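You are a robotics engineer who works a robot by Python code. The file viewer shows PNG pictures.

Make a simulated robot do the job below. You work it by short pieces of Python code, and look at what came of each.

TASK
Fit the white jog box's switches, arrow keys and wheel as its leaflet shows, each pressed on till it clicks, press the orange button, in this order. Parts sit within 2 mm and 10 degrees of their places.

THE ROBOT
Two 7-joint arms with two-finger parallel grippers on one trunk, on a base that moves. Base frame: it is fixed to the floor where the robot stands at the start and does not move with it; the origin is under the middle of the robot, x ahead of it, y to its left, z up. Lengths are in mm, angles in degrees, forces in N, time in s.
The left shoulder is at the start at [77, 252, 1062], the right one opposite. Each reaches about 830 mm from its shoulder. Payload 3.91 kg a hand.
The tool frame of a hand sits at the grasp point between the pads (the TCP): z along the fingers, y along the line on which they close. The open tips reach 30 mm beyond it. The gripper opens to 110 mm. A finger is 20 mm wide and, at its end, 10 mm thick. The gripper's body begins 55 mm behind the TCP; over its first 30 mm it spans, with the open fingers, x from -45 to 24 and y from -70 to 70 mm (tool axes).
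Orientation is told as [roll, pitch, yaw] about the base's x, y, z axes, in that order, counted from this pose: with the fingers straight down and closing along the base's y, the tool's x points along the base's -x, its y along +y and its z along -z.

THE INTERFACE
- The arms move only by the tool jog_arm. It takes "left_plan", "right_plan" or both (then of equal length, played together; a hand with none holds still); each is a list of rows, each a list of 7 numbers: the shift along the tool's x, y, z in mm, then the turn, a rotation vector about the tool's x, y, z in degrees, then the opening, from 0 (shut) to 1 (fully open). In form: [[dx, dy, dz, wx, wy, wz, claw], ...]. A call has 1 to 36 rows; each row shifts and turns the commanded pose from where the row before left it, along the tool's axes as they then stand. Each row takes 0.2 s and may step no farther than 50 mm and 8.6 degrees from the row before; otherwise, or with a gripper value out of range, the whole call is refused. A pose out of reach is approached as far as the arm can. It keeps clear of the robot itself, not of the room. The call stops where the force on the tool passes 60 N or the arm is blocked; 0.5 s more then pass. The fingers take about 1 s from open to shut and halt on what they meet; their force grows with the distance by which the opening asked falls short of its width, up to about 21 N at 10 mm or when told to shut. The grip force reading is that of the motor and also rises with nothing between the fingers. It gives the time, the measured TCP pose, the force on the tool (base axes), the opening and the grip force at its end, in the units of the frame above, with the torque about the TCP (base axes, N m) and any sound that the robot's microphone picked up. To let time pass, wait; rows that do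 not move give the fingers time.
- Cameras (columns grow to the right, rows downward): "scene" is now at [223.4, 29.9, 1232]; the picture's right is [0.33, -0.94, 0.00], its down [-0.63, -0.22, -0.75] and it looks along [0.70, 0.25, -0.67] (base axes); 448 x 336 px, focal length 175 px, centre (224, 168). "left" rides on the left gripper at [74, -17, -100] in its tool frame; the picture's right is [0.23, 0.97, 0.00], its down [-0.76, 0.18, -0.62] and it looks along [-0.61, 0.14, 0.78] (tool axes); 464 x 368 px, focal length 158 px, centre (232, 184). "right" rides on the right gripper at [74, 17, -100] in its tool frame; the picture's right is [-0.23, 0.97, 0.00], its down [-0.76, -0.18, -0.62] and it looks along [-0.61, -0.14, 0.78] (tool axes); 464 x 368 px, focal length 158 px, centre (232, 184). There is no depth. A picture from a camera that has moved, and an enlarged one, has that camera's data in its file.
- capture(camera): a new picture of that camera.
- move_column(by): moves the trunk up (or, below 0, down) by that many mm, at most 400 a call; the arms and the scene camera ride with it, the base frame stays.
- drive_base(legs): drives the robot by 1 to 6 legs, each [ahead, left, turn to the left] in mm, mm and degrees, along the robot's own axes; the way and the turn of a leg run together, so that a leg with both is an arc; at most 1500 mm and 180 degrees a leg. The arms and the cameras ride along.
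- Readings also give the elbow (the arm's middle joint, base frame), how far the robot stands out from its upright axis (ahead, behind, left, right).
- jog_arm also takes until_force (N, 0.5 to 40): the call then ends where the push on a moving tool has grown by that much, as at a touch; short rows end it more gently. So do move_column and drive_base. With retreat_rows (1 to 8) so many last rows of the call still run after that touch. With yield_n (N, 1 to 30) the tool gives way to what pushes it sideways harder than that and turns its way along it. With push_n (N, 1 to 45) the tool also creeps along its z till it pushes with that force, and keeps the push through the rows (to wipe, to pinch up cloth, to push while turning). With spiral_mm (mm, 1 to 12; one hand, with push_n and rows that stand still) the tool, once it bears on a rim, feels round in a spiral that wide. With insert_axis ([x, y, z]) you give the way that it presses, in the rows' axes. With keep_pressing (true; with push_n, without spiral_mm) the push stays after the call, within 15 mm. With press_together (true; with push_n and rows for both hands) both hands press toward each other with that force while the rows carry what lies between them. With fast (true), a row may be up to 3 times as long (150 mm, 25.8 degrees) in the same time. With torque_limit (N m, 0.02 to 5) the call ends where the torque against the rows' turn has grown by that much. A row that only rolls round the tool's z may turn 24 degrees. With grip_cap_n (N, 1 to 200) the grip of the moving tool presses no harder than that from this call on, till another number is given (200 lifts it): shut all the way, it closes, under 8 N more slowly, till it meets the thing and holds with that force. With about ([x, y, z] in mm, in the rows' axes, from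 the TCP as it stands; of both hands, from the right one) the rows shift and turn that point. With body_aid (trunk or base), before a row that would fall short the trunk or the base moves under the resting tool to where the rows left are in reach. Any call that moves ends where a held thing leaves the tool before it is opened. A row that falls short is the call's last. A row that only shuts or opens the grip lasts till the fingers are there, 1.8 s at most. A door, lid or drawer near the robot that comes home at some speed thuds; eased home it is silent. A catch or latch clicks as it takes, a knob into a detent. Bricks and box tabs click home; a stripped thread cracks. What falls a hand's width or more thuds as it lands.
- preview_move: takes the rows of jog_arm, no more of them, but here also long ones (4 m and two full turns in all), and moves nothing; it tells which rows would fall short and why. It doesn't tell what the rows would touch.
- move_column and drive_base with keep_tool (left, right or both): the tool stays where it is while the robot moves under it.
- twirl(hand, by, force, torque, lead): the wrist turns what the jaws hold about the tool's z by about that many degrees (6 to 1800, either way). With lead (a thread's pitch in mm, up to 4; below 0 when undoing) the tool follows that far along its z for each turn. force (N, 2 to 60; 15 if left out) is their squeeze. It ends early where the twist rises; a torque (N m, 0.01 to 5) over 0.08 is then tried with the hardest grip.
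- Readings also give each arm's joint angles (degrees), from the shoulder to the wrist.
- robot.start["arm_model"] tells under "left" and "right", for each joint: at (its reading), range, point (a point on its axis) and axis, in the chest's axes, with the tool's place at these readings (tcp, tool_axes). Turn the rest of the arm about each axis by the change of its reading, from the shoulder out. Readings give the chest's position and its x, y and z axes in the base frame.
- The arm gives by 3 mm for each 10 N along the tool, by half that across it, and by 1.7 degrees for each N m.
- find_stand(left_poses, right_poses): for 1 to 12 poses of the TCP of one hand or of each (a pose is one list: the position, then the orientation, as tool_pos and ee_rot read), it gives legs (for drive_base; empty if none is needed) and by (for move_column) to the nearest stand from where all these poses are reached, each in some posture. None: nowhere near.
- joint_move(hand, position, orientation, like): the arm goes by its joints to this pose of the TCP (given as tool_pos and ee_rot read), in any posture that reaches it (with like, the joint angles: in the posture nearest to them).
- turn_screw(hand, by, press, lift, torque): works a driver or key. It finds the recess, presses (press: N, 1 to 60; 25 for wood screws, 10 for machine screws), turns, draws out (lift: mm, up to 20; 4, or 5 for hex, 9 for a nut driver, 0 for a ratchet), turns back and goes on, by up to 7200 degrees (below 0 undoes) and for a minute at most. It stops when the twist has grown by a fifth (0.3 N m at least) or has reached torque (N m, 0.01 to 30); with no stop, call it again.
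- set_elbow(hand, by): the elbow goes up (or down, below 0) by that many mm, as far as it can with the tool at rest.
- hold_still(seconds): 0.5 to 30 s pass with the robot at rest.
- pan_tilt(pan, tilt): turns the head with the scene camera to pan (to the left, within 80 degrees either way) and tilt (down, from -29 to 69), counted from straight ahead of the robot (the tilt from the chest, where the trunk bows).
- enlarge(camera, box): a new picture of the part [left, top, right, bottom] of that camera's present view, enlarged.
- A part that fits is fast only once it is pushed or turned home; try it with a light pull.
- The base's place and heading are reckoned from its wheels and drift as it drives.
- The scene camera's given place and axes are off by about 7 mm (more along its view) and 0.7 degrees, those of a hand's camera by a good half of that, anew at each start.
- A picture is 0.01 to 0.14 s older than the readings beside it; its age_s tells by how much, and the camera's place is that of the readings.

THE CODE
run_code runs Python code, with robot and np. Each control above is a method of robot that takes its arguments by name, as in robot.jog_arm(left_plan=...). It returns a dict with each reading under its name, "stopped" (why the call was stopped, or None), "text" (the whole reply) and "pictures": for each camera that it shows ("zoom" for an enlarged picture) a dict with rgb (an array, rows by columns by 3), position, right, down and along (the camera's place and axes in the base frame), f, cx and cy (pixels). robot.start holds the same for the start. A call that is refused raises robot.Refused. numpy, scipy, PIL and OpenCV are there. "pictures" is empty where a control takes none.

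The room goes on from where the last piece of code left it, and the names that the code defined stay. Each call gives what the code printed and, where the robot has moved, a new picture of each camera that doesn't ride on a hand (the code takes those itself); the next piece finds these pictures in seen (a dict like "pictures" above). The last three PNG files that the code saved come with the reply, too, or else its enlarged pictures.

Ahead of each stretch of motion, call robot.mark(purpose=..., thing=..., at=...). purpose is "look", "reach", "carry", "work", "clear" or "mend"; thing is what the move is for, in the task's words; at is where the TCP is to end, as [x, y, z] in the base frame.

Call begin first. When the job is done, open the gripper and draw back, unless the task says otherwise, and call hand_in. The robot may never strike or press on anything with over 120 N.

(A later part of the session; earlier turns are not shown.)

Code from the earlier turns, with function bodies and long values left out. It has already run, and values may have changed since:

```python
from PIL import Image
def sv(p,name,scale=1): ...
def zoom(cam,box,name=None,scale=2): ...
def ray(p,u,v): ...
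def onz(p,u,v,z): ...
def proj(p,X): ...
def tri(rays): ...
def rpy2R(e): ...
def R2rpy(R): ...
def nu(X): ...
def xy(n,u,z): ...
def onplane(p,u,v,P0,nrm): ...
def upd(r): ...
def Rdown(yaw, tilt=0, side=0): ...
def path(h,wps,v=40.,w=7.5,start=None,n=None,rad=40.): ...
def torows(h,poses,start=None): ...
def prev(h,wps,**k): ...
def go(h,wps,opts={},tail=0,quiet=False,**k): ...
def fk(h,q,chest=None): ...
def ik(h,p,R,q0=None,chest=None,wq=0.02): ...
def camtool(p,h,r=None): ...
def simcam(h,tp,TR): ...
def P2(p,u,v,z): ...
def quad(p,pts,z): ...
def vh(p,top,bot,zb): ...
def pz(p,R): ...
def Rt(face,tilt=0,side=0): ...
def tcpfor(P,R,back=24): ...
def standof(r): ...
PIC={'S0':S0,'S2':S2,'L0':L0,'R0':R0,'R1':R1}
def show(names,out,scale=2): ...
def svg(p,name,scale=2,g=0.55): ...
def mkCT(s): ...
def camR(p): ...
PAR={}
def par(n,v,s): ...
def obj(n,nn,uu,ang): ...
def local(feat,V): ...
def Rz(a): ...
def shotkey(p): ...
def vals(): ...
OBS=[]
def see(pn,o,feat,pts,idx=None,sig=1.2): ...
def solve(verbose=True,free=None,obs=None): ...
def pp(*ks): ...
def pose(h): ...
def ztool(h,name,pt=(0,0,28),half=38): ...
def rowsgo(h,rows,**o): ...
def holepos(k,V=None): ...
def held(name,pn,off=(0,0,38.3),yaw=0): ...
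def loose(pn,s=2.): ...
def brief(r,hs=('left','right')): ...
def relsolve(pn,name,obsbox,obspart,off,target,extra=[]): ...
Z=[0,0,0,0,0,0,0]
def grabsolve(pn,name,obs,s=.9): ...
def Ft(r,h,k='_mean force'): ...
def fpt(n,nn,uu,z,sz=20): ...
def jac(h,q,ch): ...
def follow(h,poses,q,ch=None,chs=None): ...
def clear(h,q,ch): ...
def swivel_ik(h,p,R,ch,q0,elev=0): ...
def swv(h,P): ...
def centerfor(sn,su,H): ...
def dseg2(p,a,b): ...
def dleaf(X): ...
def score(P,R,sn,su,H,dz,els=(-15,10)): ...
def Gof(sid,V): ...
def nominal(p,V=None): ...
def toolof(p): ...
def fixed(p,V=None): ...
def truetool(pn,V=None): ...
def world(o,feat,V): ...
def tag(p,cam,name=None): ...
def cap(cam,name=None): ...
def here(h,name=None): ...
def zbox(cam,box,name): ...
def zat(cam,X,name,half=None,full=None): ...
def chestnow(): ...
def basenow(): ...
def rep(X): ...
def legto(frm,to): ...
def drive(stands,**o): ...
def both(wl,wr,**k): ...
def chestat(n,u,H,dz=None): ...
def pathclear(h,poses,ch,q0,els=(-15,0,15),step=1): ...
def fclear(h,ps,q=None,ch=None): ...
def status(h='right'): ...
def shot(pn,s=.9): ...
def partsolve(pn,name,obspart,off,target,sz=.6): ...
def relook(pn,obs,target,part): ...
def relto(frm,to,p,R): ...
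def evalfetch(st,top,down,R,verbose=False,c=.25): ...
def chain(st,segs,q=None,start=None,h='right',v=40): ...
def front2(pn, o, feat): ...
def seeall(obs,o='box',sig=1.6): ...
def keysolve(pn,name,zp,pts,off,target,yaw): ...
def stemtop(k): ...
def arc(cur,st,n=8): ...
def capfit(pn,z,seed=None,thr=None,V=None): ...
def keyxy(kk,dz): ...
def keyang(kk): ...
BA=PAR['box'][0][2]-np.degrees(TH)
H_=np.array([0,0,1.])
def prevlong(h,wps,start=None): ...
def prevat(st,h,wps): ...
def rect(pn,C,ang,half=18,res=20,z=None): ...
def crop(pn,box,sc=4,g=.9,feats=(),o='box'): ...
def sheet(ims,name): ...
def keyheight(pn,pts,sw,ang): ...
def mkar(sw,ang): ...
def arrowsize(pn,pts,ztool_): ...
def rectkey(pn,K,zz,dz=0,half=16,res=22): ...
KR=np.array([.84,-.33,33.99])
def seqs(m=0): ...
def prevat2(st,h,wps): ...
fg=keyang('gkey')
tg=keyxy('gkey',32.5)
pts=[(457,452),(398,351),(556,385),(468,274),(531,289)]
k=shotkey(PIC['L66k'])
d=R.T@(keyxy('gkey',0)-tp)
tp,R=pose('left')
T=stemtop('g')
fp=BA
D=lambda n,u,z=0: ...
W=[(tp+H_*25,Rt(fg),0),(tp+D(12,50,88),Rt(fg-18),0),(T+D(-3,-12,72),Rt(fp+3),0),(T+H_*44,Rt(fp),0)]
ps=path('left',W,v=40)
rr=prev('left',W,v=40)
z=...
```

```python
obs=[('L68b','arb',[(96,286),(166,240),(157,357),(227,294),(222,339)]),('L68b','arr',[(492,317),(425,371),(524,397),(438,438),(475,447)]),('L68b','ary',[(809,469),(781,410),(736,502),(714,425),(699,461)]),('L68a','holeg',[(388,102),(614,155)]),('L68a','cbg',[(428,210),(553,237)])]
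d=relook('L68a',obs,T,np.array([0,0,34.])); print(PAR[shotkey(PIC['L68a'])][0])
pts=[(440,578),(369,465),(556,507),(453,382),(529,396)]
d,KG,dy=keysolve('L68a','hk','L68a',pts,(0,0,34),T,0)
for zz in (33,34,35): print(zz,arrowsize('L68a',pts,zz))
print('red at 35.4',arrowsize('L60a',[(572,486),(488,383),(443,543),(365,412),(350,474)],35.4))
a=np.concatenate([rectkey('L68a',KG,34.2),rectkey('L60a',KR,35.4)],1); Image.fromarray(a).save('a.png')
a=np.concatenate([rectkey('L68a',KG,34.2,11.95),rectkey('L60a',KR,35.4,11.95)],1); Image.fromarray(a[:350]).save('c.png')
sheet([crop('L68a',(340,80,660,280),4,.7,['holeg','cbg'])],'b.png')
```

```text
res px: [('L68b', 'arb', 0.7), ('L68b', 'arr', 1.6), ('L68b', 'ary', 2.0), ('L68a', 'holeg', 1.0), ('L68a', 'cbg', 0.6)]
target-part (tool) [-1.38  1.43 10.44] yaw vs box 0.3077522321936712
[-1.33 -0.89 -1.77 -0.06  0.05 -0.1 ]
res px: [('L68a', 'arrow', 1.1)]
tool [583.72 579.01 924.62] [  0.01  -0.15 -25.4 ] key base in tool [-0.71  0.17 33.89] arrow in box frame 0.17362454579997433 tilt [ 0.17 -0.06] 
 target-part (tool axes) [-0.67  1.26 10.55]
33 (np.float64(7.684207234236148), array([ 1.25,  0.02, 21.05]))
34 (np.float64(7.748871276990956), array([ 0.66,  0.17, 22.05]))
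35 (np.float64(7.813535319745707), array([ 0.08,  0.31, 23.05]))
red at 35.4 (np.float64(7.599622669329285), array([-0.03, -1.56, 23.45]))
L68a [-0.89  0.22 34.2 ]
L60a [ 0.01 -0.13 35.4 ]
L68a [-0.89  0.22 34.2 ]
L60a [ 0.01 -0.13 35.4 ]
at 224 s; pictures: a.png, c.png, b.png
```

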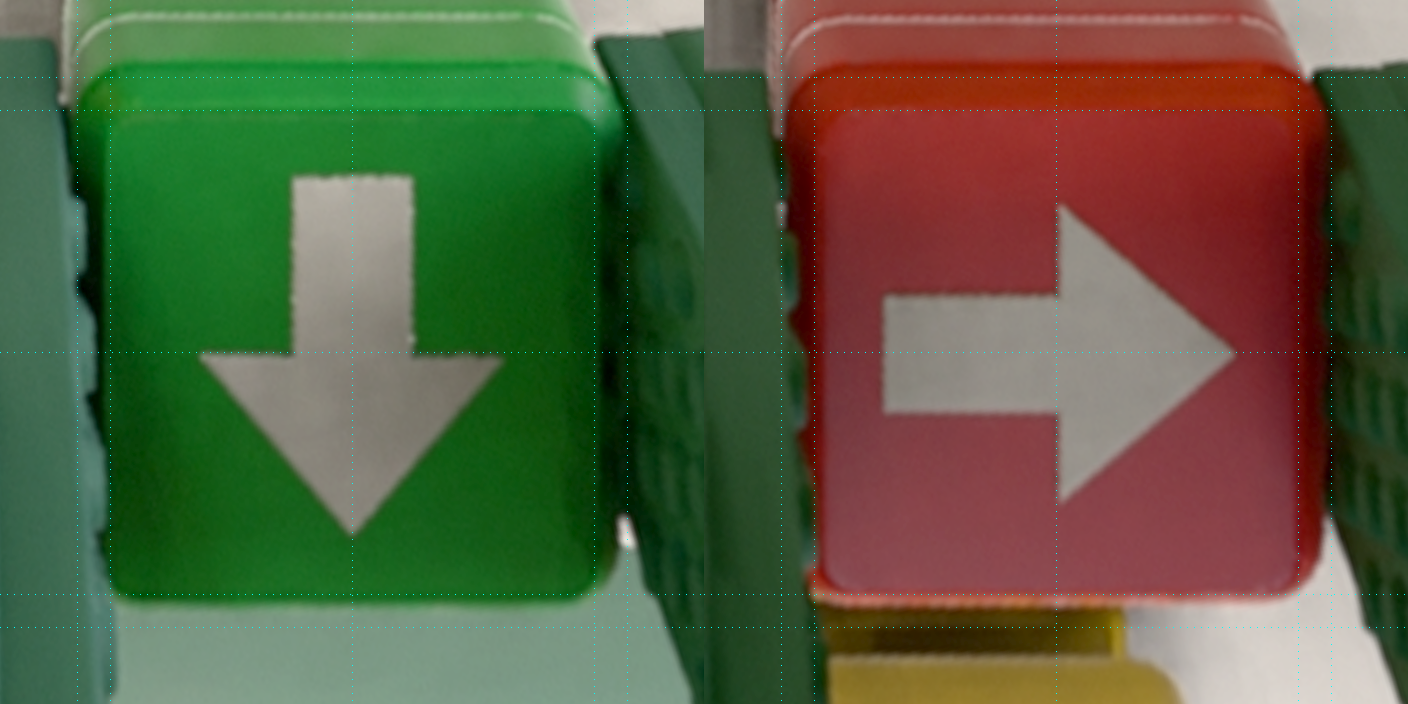

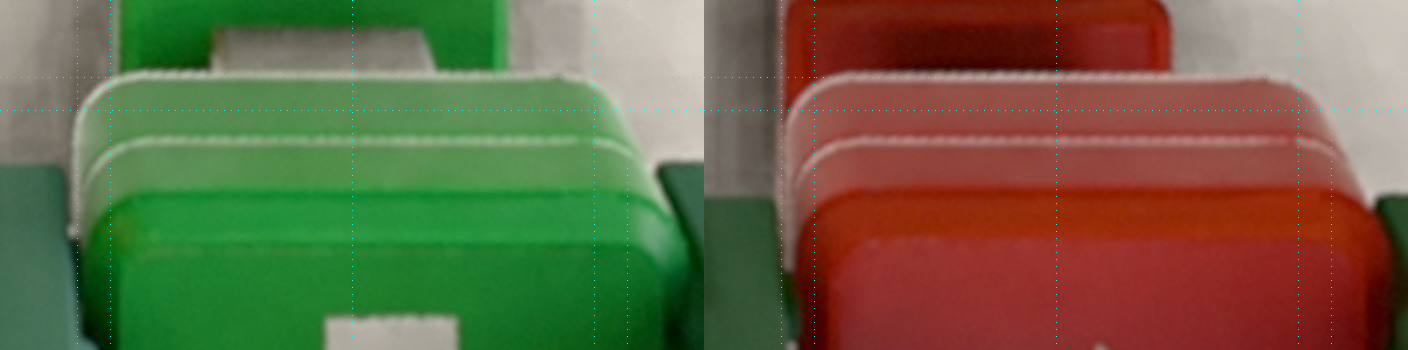

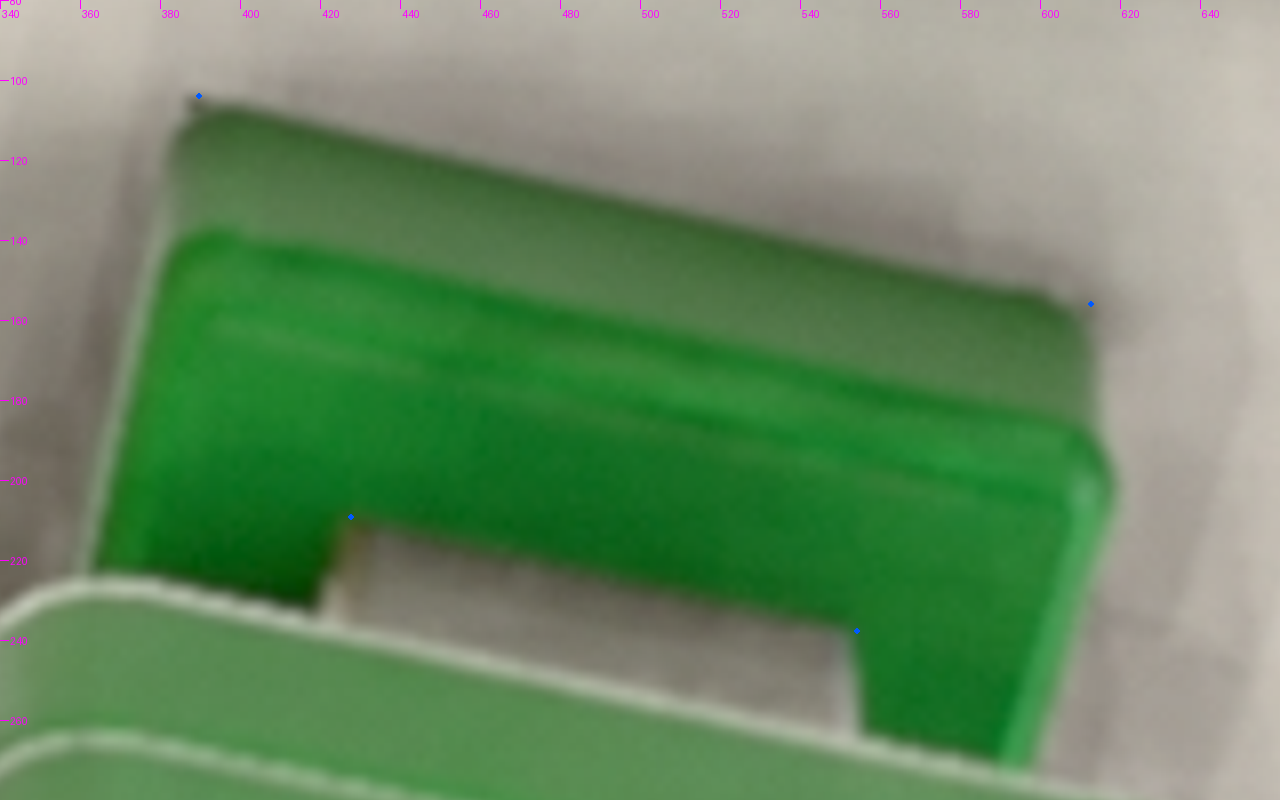

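```python
KEY=np.array([-.55,0.03,33.6])
robot.mark(purpose='carry',thing='green arrow key',at=rep(T+H_*35))
r=rowsgo('left',[[-.55,1.0,4,0,0,0,0],[-.25,.4,3.2,0,0,0,0],[0,0,1.6,0,0,0,0],Z])
p=cap('left','L69')
z=ztool('left','L69a',(0,0,38),38); svg(z,'a.png',2,.9)
z=zat('left',stemtop('r')+H_*5,'L69b',half=82,full=p); svg(z,'b.png',2,1.1)
```

```text
t 225.0 stopped: None
left [590.4, 579.5, 916.1] [0.0, 0.0, -25.1] F [-0.3, -1.0, 1.0] mean None T [-0.01, 0.03, 0.02] w 24.3 21.0 J [89.2, 58.8, -103.7, 109.0, -102.6, 71.0, -126.4] E [503.6, 855.9, 1212.6]
at 225 s; pictures: scene, a.png, b.png
```

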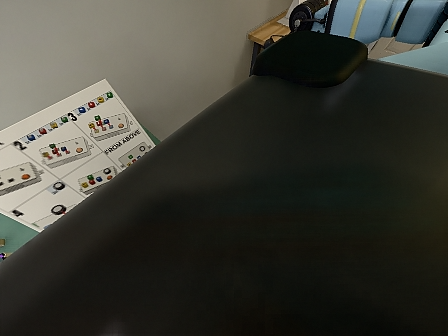

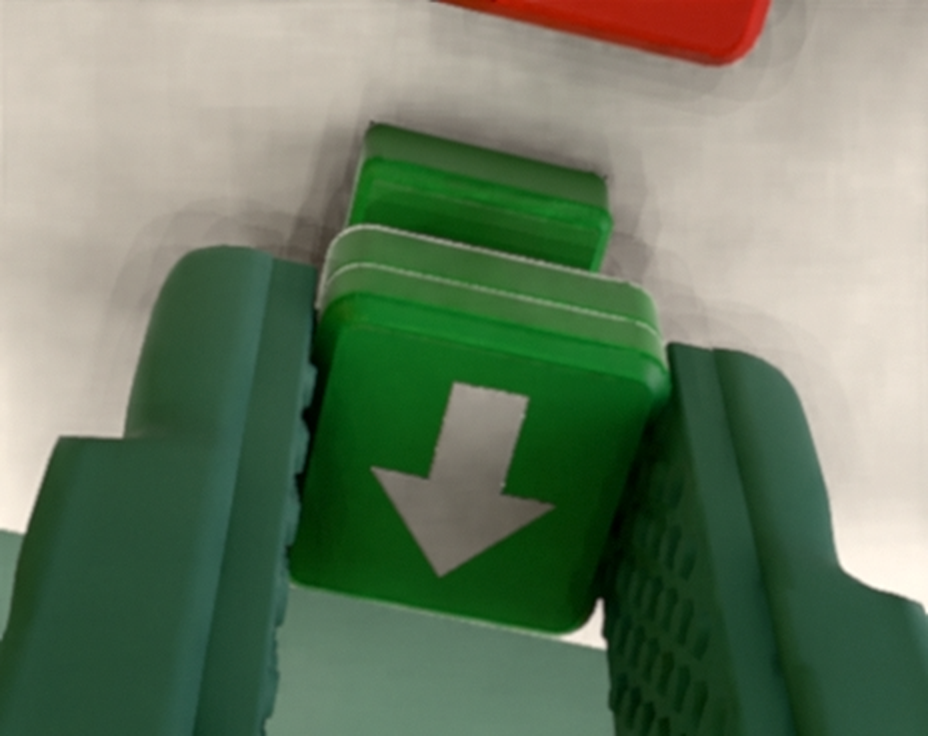

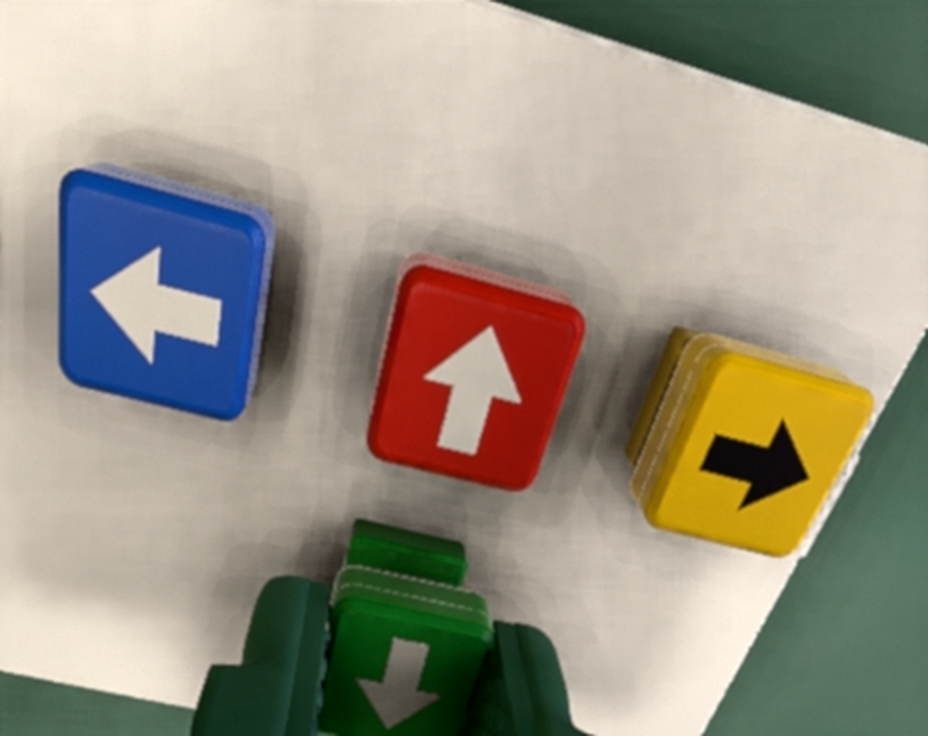

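```python
obs=[('L69b','arb',[(89,291),(161,244),(152,365),(222,300),(218,347)]),('L69b','arr',[(491,323),(423,378),(522,404),(436,447),(474,456)]),('L69b','ary',[(810,478),(783,418),(738,511),(715,434),(700,469)]),('L69a','holeg',[(371,120),(608,176)])]
d=relook('L69a',obs,T,KEY); print(PAR[shotkey(PIC['L69a'])][0])
```

```text
res px: [('L69b', 'arb', 1.2), ('L69b', 'arr', 1.2), ('L69b', 'ary', 1.6), ('L69a', 'holeg', 0.8)]
target-part (tool) [ 0.61 -0.15  2.37] yaw vs box 0.4085749225592963
[-1.25 -1.44 -2.6  -0.02  0.02 -0.08]
at 225 s; pictures: none, as the robot has not moved
```

```python
robot.mark(purpose='work',thing='green arrow key',at=rep(T+H_*24))
r=rowsgo('left',[[.65,-.1,2.0,0,0,0,0],[.05,0,1.8,0,0,0,0],[.05,0,1.7,0,0,0,0],Z,Z,Z]); print('tool F',Ft(r,'left'),r.get('heard'))
z=ztool('left','L70a',(0,0,38),38); svg(z,'a.png',2,.9)
```

```text
t 226.3 stopped: None
left [589.9, 581.8, 911.1] [0.0, 0.0, -25.5] F [1.5, -0.3, 0.4] mean [0.82, -0.18, 1.0] T [-0.04, -0.02, -0.04] w 24.3 21.5 J [88.6, 58.8, -103.9, 108.9, -103.2, 70.3, -126.7] E [503.8, 856.6, 1214.4]
tool F [-0.82  0.19 -1.  ] None
at 226 s; pictures: scene, a.png
```

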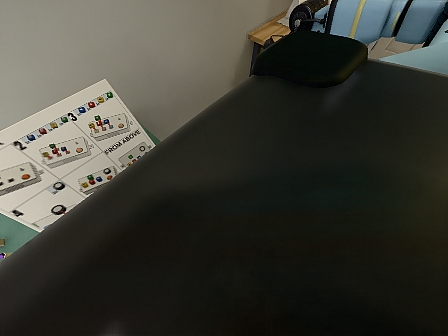

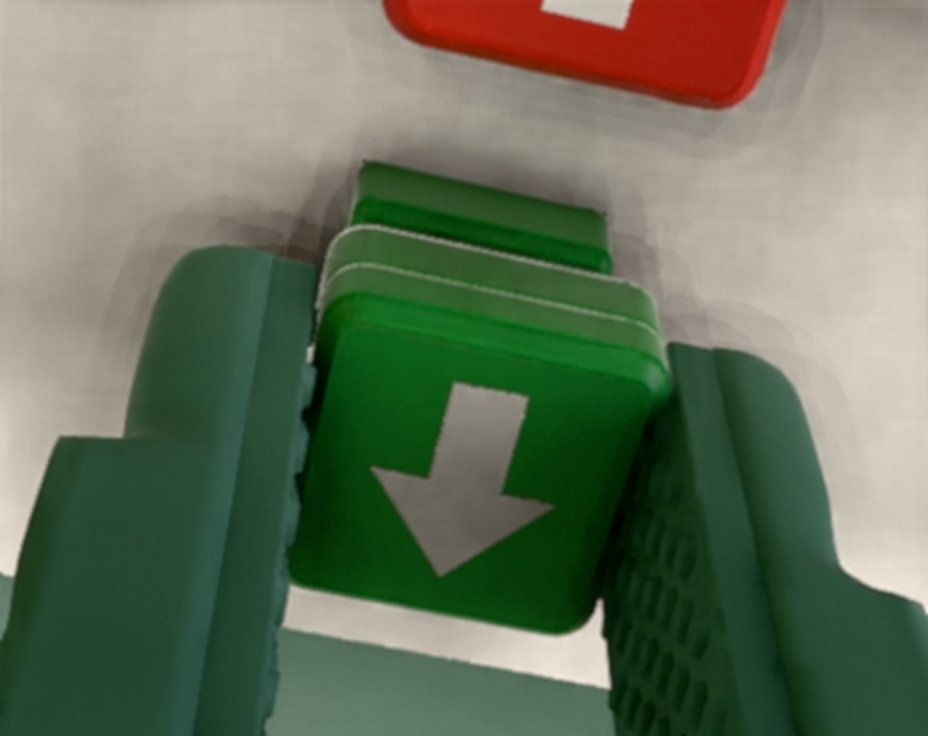

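```python
r=rowsgo('left',[[-.05,0,1.5,0,0,0,0],[0,0,1.8,0,0,0,0],[.05,0,1.8,0,0,0,0],[.05,0,1.5,0,0,0,0],Z,Z,Z]); print('tool F',Ft(r,'left'),r.get('heard'))
z=ztool('left','L71a',(0,0,38),38); svg(z,'a.png',2,.9)
```

```text
t 227.8 stopped: None
left [589.7, 579.8, 904.6] [-0.1, -0.4, -25.6] F [2.9, -2.0, 1.7] mean [2.38, -1.22, 1.72] T [-0.06, -0.13, 0.01] w 24.3 21.1 J [89.5, 58.4, -106.1, 108.6, -103.4, 68.6, -126.3] E [502.1, 856.8, 1211.1]
  >> heard: snap, pop
tool F [-2.69 -0.07 -1.7 ] snap, pop
at 228 s; pictures: scene, a.png
```

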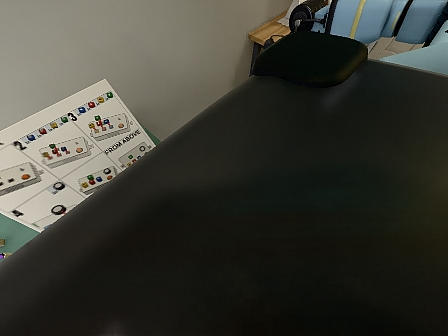

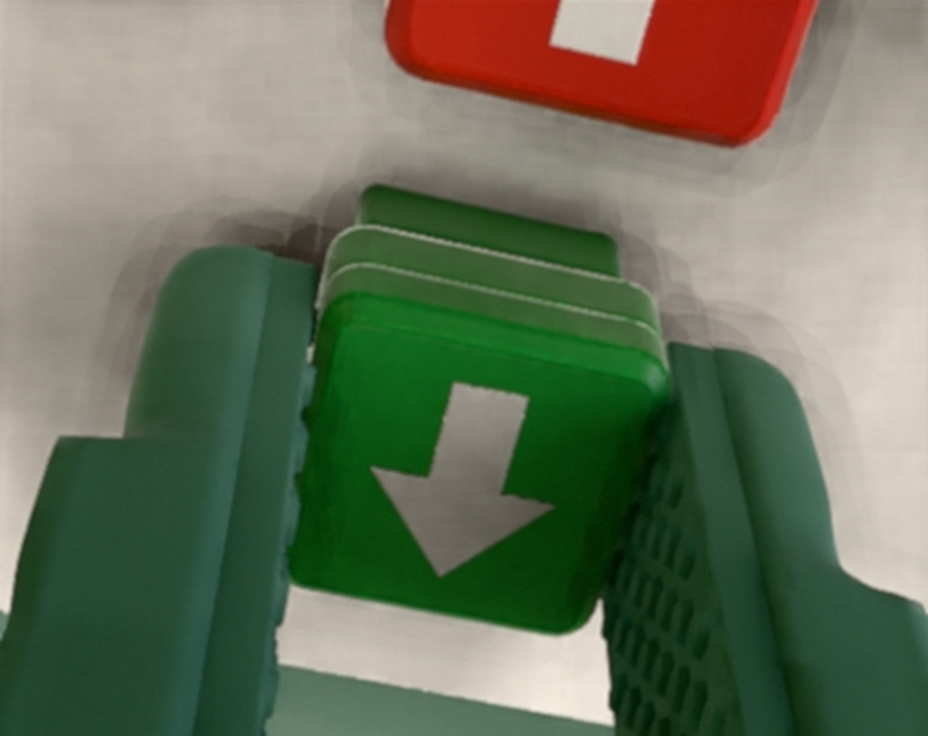

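```python
robot.mark(purpose='mend',thing='green switch',at=rep(T+H_*18))
r=rowsgo('left',[[-.7,0,.5,0,0,0,0],[-.1,0,1.5,0,0,0,0],[0,0,1.5,0,0,0,0],Z,Z,Z]); print('tool F',Ft(r,'left'),r.get('heard'))
z=ztool('left','L72a',(0,0,38),38); svg(z,'a.png',2,.9)
```

```text
t 229.1 stopped: None
left [590.0, 579.5, 904.3] [0.0, -0.1, -25.5] F [0.6, 1.0, 7.6] mean [0.56, 0.92, 8.09] T [0.05, -0.01, 0.0] w 24.3 21.1 J [89.4, 58.1, -106.1, 108.1, -103.1, 68.8, -126.6] E [504.2, 853.5, 1213.5]
tool F [-0.12  1.07 -8.09] None
at 229 s; pictures: scene, a.png
```

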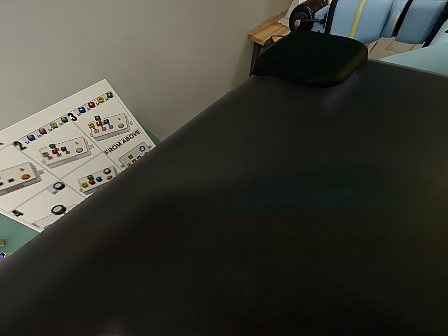

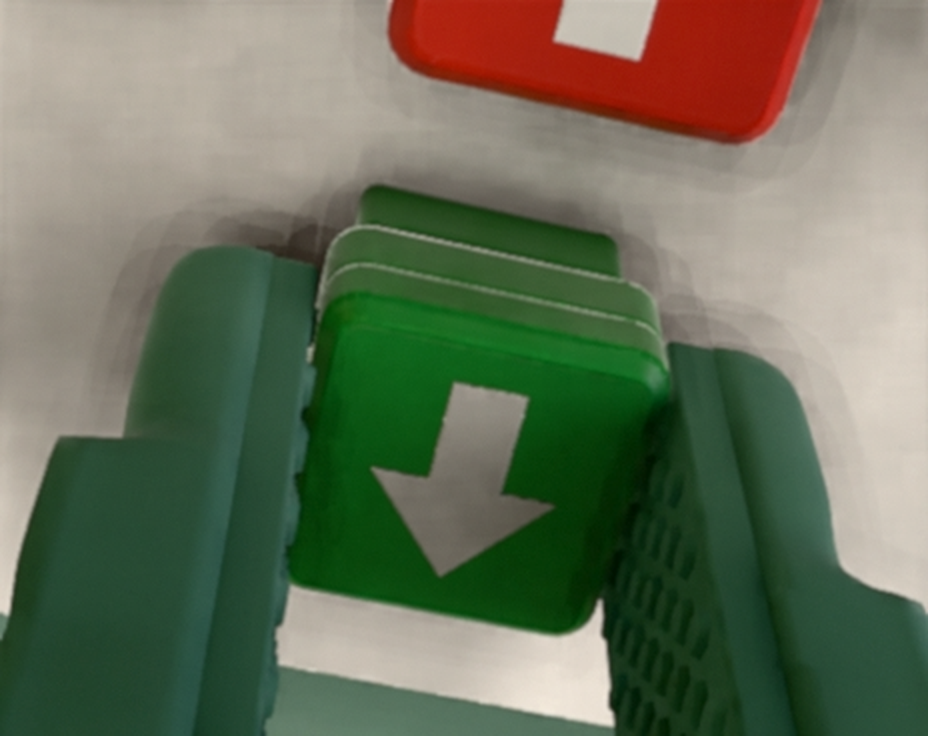

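```python
p=cap('left','L72')
z=zat('left',stemtop('r')+H_*5,'L72b',half=88,full=p); svg(z,'b.png',2,1.1)
sheet([crop('L70a',(340,140,640,300),2,.6),crop('L72a',(340,160,640,320),2,.6)],'a.png')
```

```text
at 229 s; pictures: b.png, a.png
```

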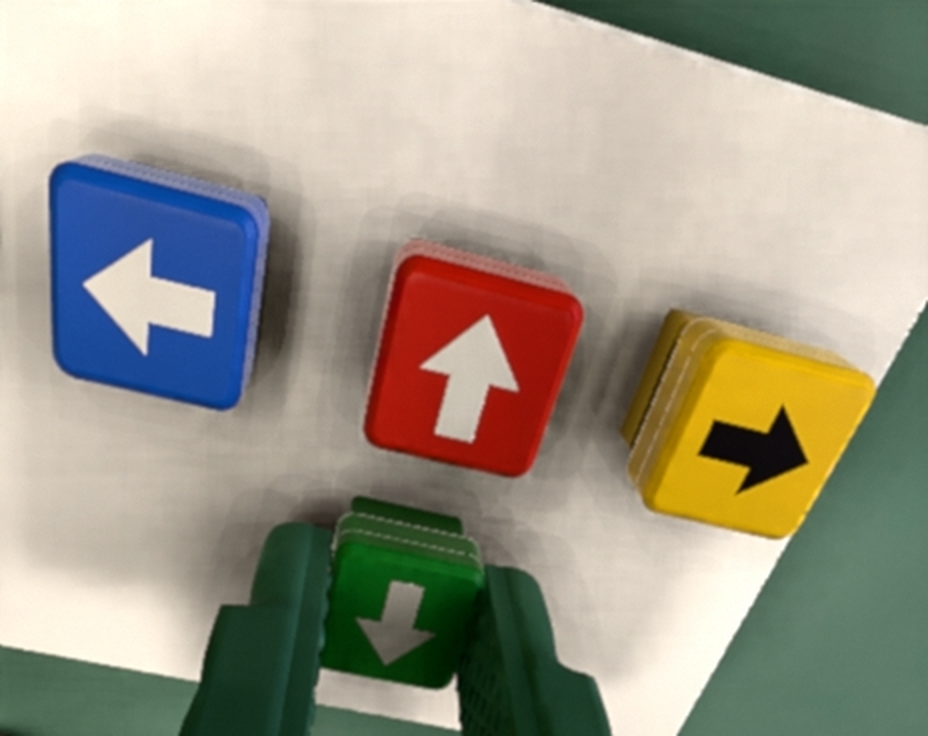

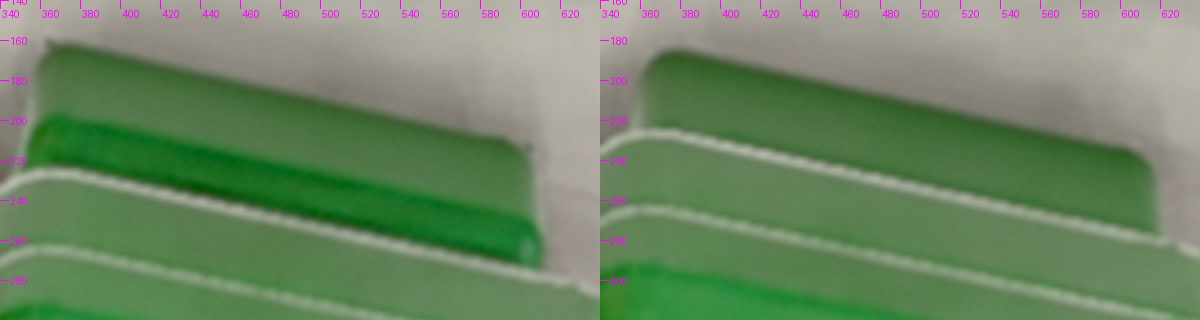

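```python
obs=[('L72b','arb',[(81,284),(153,237),(146,357),(216,292),(212,337)]),('L72b','arr',[(488,313),(419,367),(520,393),(434,434),(473,443)]),('L72b','ary',[(809,462),(783,403),(735,494),(713,420),(698,454)])]
d=relook('L72b',obs,T,KEY); print(PAR[shotkey(PIC['L72b'])][0])
sheet([crop('L72a',(340,160,640,320),4,.6,['holeg'])],'a.png')
sheet([crop('L64a',(340,140,640,300),2,.6),crop('L56a',(340,120,640,280),2,.6)],'b.png')
# same three-arrow fit for the earlier picture, as a check of its bias
obs=[('L69b','arb',[(89,291),(161,244),(152,365),(222,300),(218,347)]),('L69b','arr',[(491,323),(423,378),(522,404),(436,447),(474,456)]),('L69b','ary',[(810,478),(783,418),(738,511),(715,434),(700,469)])]
OBS[:]=[o for o in OBS if o[0]!='L69a']; d=relook('L69a',obs,T,KEY); print(2*proj(fixed(PIC['L69a']),world('box','holeg',vals())))
```

```text
res px: [('L72b', 'arb', 1.4), ('L72b', 'arr', 1.4), ('L72b', 'ary', 1.4)]
target-part (tool) [-0.1   0.25 -9.57] yaw vs box -0.11723110175007889
[-0.82 -0.36 -1.65  0.01  0.04 -0.08]
res px: [('L69b', 'arb', 1.5), ('L69b', 'arr', 1.0), ('L69b', 'ary', 1.3)]
target-part (tool) [ 0.55 -0.14  2.24] yaw vs box 0.40125241327515937
[[543.66 384.06]
 [606.43 177.63]
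 [372.5  123.08]
 [325.16 336.86]]
at 229 s; pictures: a.png, b.png
```

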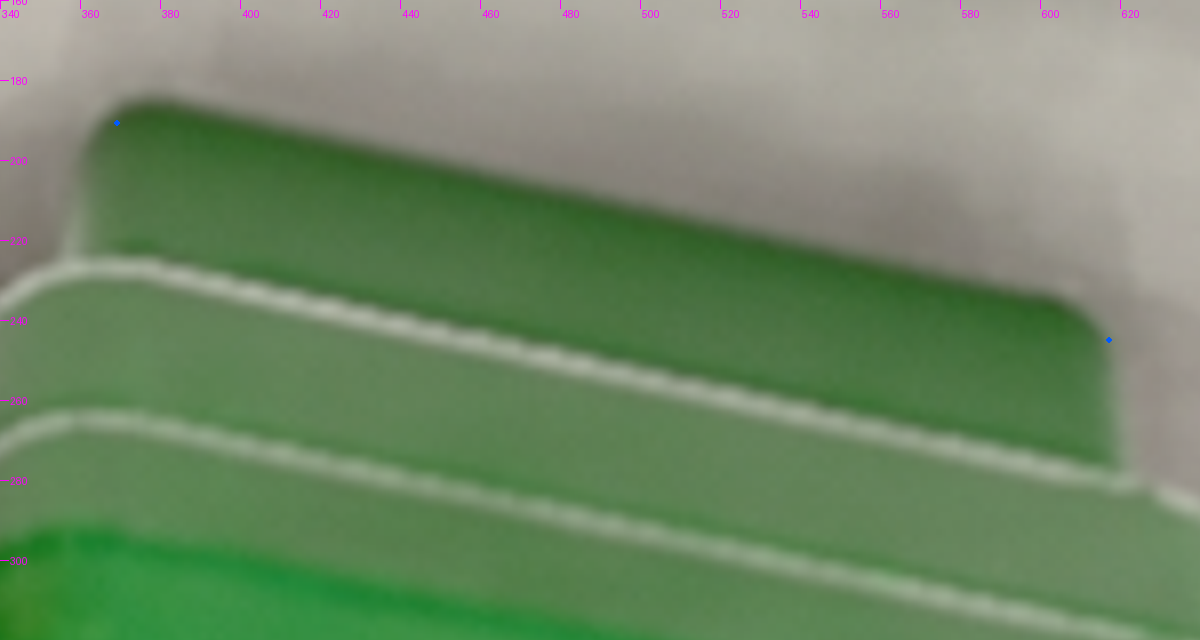

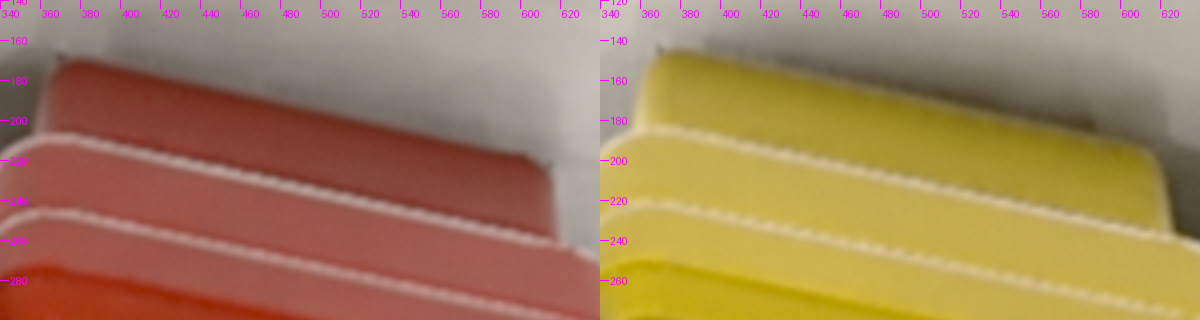

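```python
r=rowsgo('left',[[-.15,.15,-1.2,0,0,0,0],[-.1,.05,-1.0,0,0,0,0],Z,Z,Z]); print('tool F',Ft(r,'left'),r.get('heard'))
z=ztool('left','L73a',(0,0,38),38); sheet([crop('L72a',(340,160,640,320),2,.6),crop('L73a',(340,160,640,320),2,.6)],'a.png'); svg(z,'b.png',2,.9)
```

```text
t 230.2 stopped: None
left [590.2, 579.5, 904.3] [-0.1, 0.0, -25.5] F [-0.8, -0.4, 5.4] mean [-0.21, -0.11, 5.22] T [-0.01, 0.06, 0.02] w 24.3 20.7 J [89.4, 58.1, -106.0, 108.0, -102.9, 68.8, -126.8] E [504.2, 853.5, 1213.5]
tool F [ 0.14 -0.2  -5.22] None
at 230 s; pictures: scene, a.png, b.png
```

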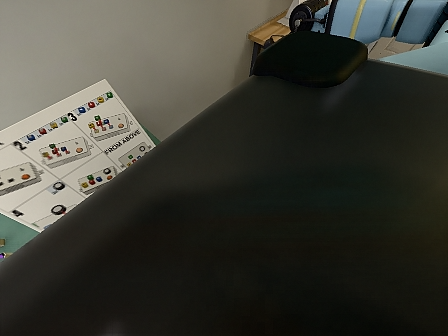

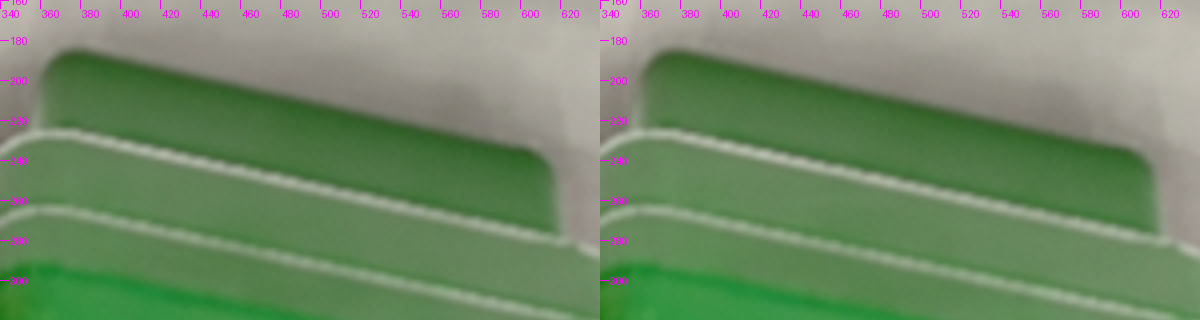

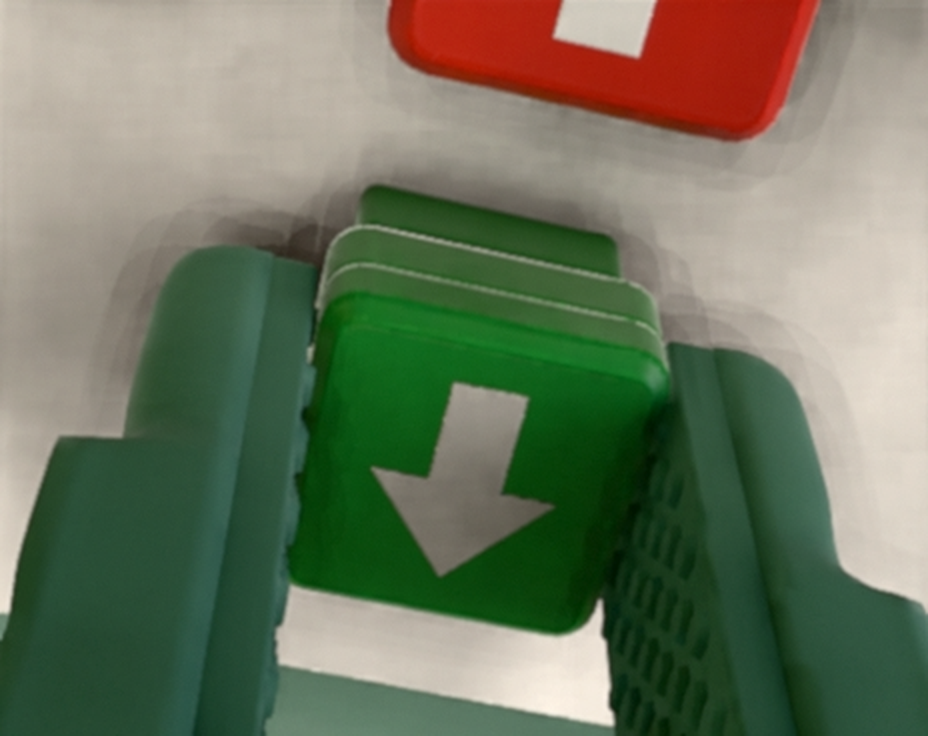

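```python
r=rowsgo('left',[[-.2,0,-1.4,0,0,0,0],[-.2,0,-1.2,0,0,0,0],Z,Z,Z]); print('tool F',Ft(r,'left'),r.get('heard'))
z=ztool('left','L74a',(0,0,38),38); sheet([crop('L73a',(340,160,640,320),2,.6),crop('L74a',(340,160,640,320),2,.6)],'a.png'); svg(z,'b.png',2,.9)
```

```text
t 231.3 stopped: None
left [589.4, 580.7, 907.0] [0.0, -0.1, -25.5] F [-1.0, -0.6, 1.3] mean [0.01, -1.07, 0.9] T [-0.05, 0.02, 0.01] w 24.3 20.8 J [89.6, 58.3, -105.9, 108.3, -103.0, 69.0, -126.7] E [504.8, 855.1, 1215.1]
tool F [-0.47 -0.96 -0.9 ] None
at 231 s; pictures: scene, a.png, b.png
```

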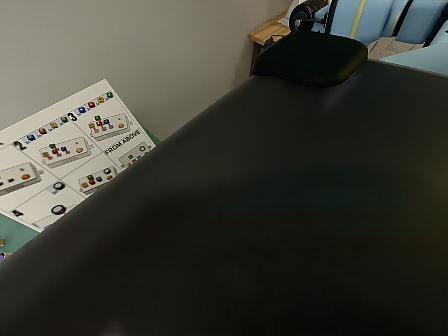

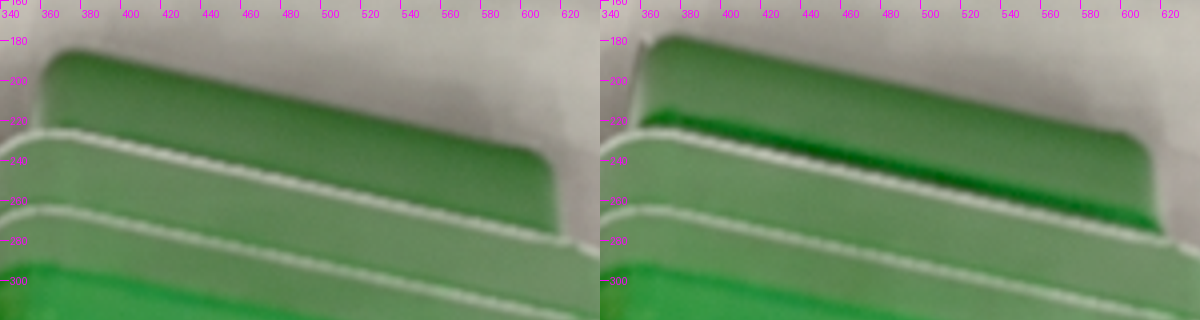

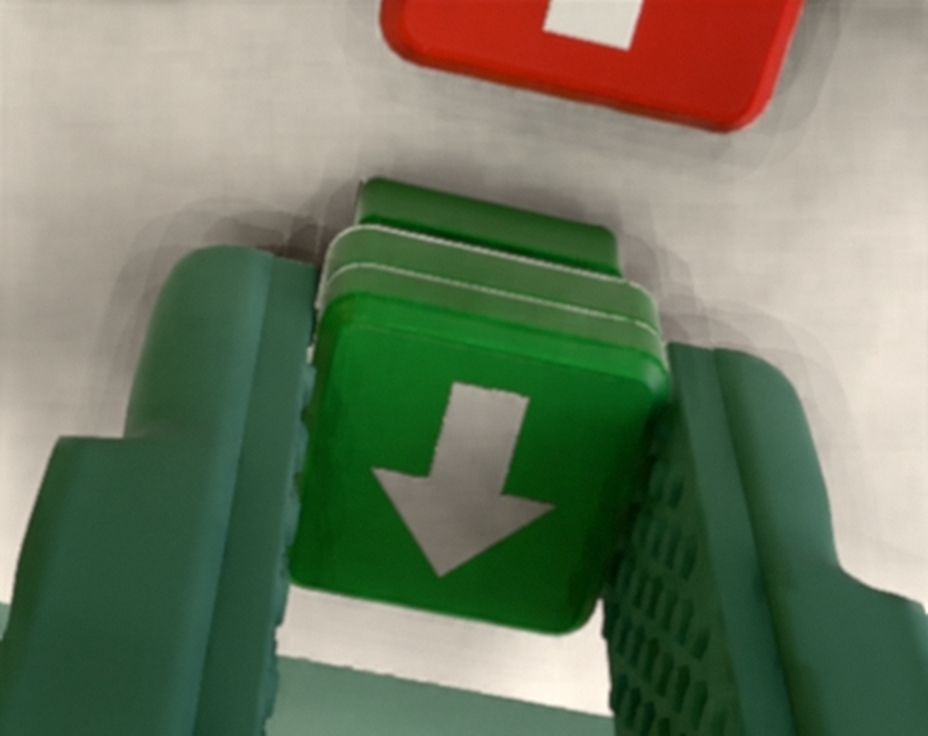

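```python
r=rowsgo('left',[[-.35,-.5,-1.5,0,0,0,0],[-.15,-.3,-2.5,0,0,0,0],[0,0,-2.5,0,0,0,0],[0,0,-1.0,0,0,0,0],Z,Z,Z]); print('tool F',Ft(r,'left'),r.get('heard'))
p=cap('left','L75')
z=ztool('left','L75a',(0,0,38),38); svg(z,'a.png',2,.9)
z=zat('left',stemtop('r')+H_*5,'L75b',half=85,full=p); svg(z,'b.png',2,1.1)
```

```text
t 232.8 stopped: None
left [590.5, 578.2, 913.5] [0.0, 0.1, -25.5] F [-1.6, 1.4, 0.0] mean [-1.61, 1.65, -1.02] T [0.1, 0.11, 0.02] w 24.3 21.5 J [90.3, 58.3, -105.5, 108.6, -102.1, 70.1, -126.8] E [505.3, 851.6, 1215.5]
tool F [2.16 0.8  1.02] None
at 233 s; pictures: scene, a.png, b.png
```

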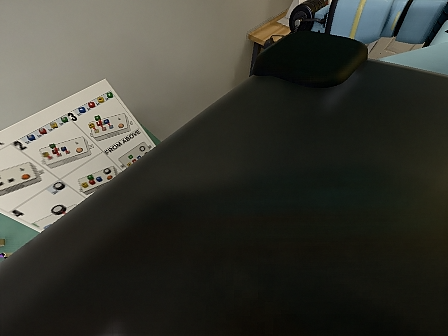

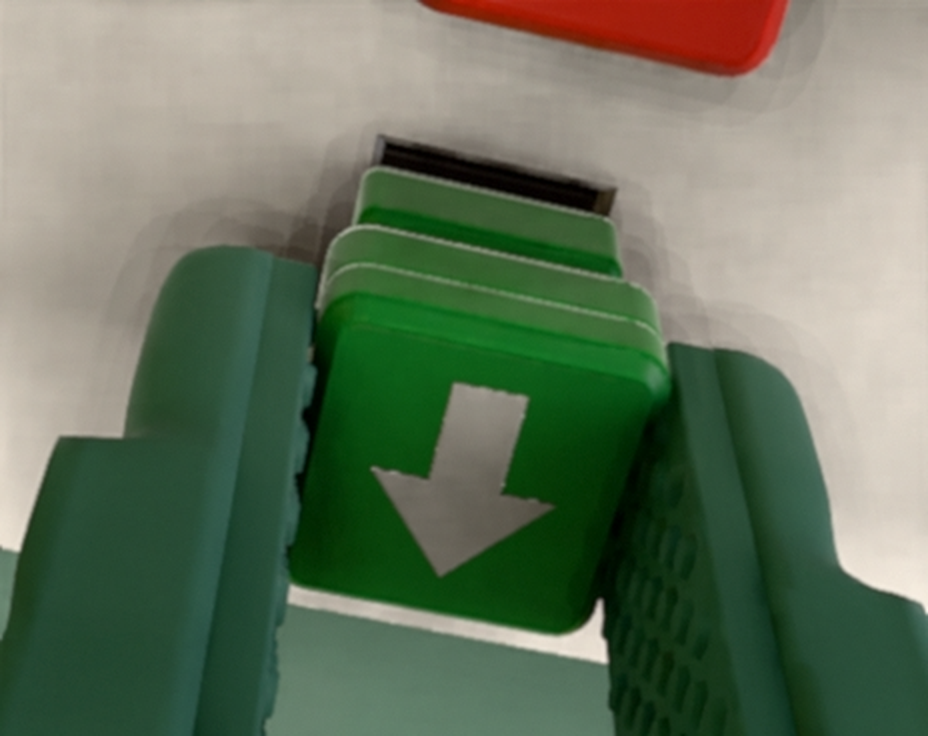

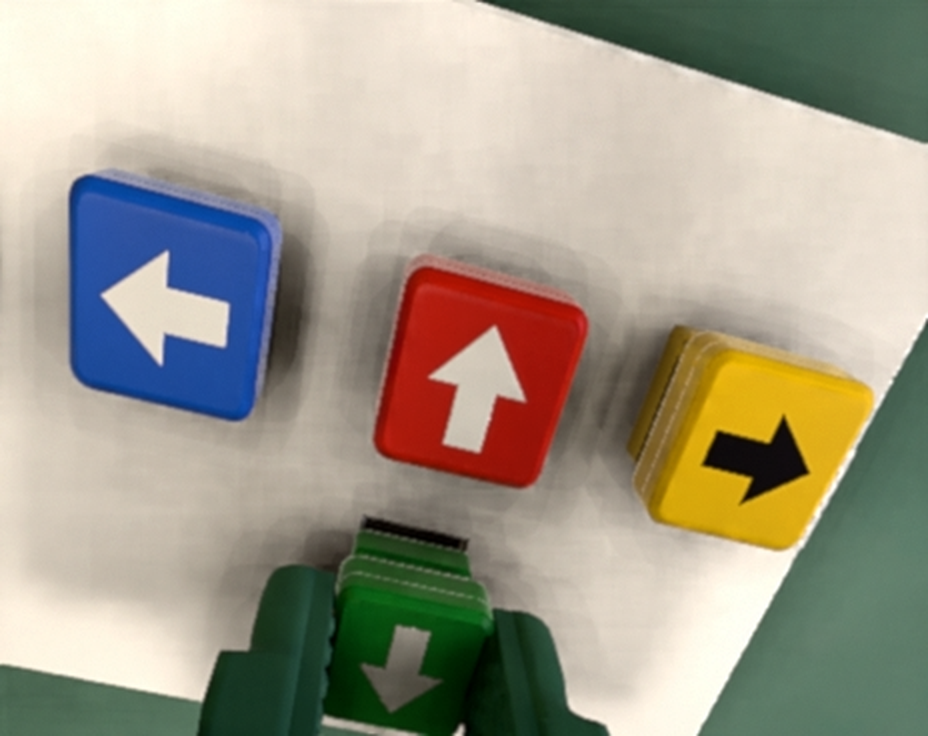

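```python
obs=[('L75b','arb',[(99,296),(169,249),(162,368),(230,303),(226,349)]),('L75b','arr',[(496,324),(428,377),(528,403),(442,445),(480,454)]),('L75b','ary',[(811,473),(785,414),(739,505),(717,430),(702,465)]),('L75a','holeg',[(379,134),(618,187)])]
d=relook('L75a',obs,T,KEY); print(PAR[shotkey(PIC['L75a'])][0])
tp,R=truetool('L75a'); print('tool rpy',R2rpy(R))
d,KG,dy=keysolve('L75a','hk','L75a',[(440,578),(369,465),(556,507),(453,382),(529,396)],(-.55,0,33.6),T,0)
```

```text
res px: [('L75b', 'arb', 1.0), ('L75b', 'arr', 1.3), ('L75b', 'ary', 1.7), ('L75a', 'holeg', 0.6)]
target-part (tool) [ 0.99  0.62 -0.68] yaw vs box -0.10612105649129688
[-1.94 -1.37 -2.7  -0.04  0.03 -0.08]
tool rpy [  0.03   0.06 -25.81]
res px: [('L75a', 'arrow', 1.0)]
tool [585.82 578.87 913.1 ] [  0.03   0.06 -25.81] key base in tool [-0.56  0.13 33.58] arrow in box frame 359.75007766716396 tilt [ 0.17 -0.01] 
 target-part (tool axes) [ 1.    0.52 -0.66]
at 233 s; pictures: none, as the robot has not moved
```

```python
r=rowsgo('left',[[.6,.5,1.2,0,0,0,0],[.1,.1,1.8,0,0,0,0],[0,0,1.2,0,0,0,0],Z,Z,Z]); print('tool F',Ft(r,'left'),r.get('heard'))
p=cap('left','L76')
z=ztool('left','L76a',(0,0,38),38); svg(z,'a.png',2,.9)
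z=zat('left',stemtop('r')+H_*5,'L76b',half=85,full=p); svg(z,'b.png',2,1.1)
```

```text
t 234.1 stopped: None
left [589.1, 580.2, 909.5] [0.0, -0.2, -25.5] F [0.4, 0.3, -0.9] mean [0.14, 0.3, -0.36] T [-0.01, -0.01, -0.02] w 24.3 21.0 J [89.8, 58.4, -105.6, 108.7, -102.8, 69.5, -126.5] E [504.4, 853.3, 1214.2]
tool F [0.   0.33 0.36] None
at 234 s; pictures: scene, a.png, b.png
```

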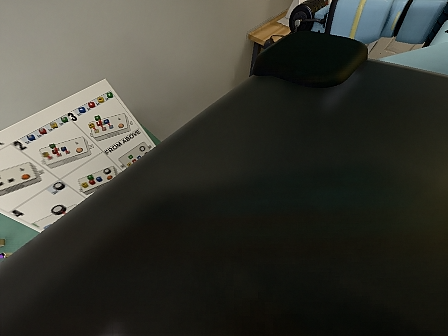

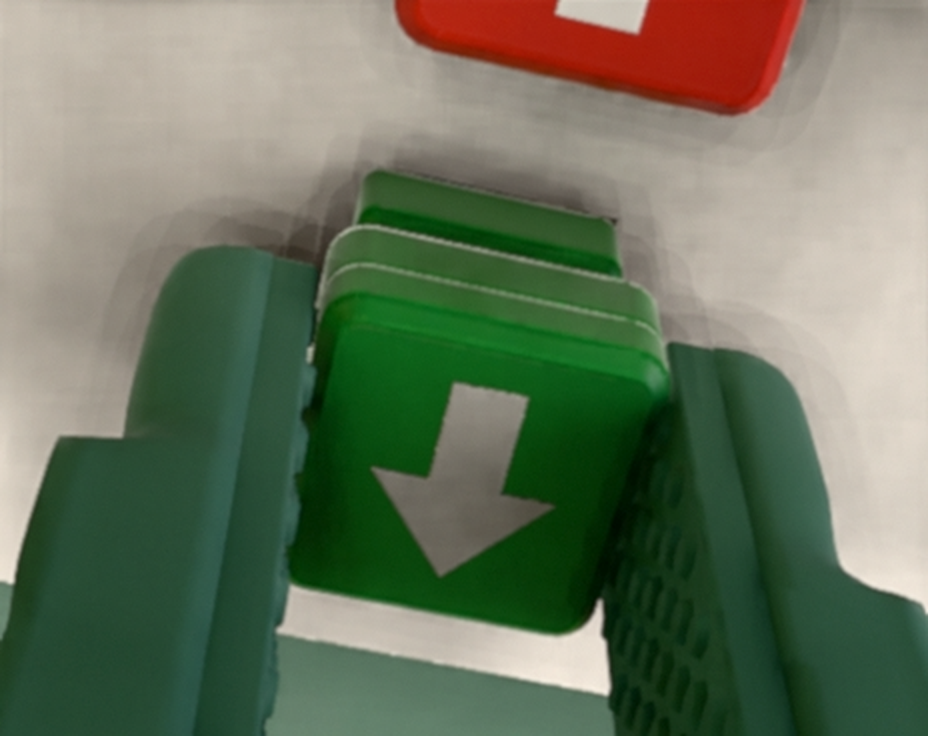

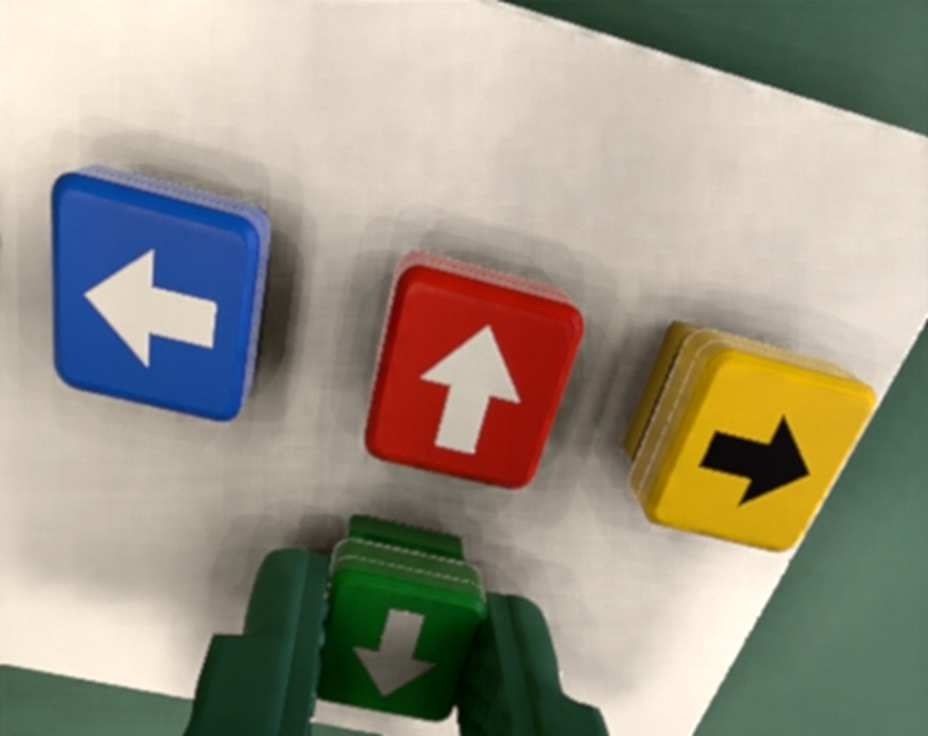

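```python
obs=[('L76b','arb',[(83,295),(156,248),(148,368),(218,303),(213,348)]),('L76b','arr',[(489,323),(420,377),(522,403),(435,445),(474,454)]),('L76b','ary',[(811,474),(785,414),(738,507),(714,431),(699,466)])]
d=relook('L76a',obs,T,KEY)
sheet([crop('L76a',(340,140,640,300),4,.6,['holeg'])],'a.png')
```

```text
res px: [('L76b', 'arb', 1.2), ('L76b', 'arr', 0.9), ('L76b', 'ary', 1.3)]
target-part (tool) [-0.13  0.64 -4.65] yaw vs box -0.1411272604298972
at 234 s; pictures: a.png
```

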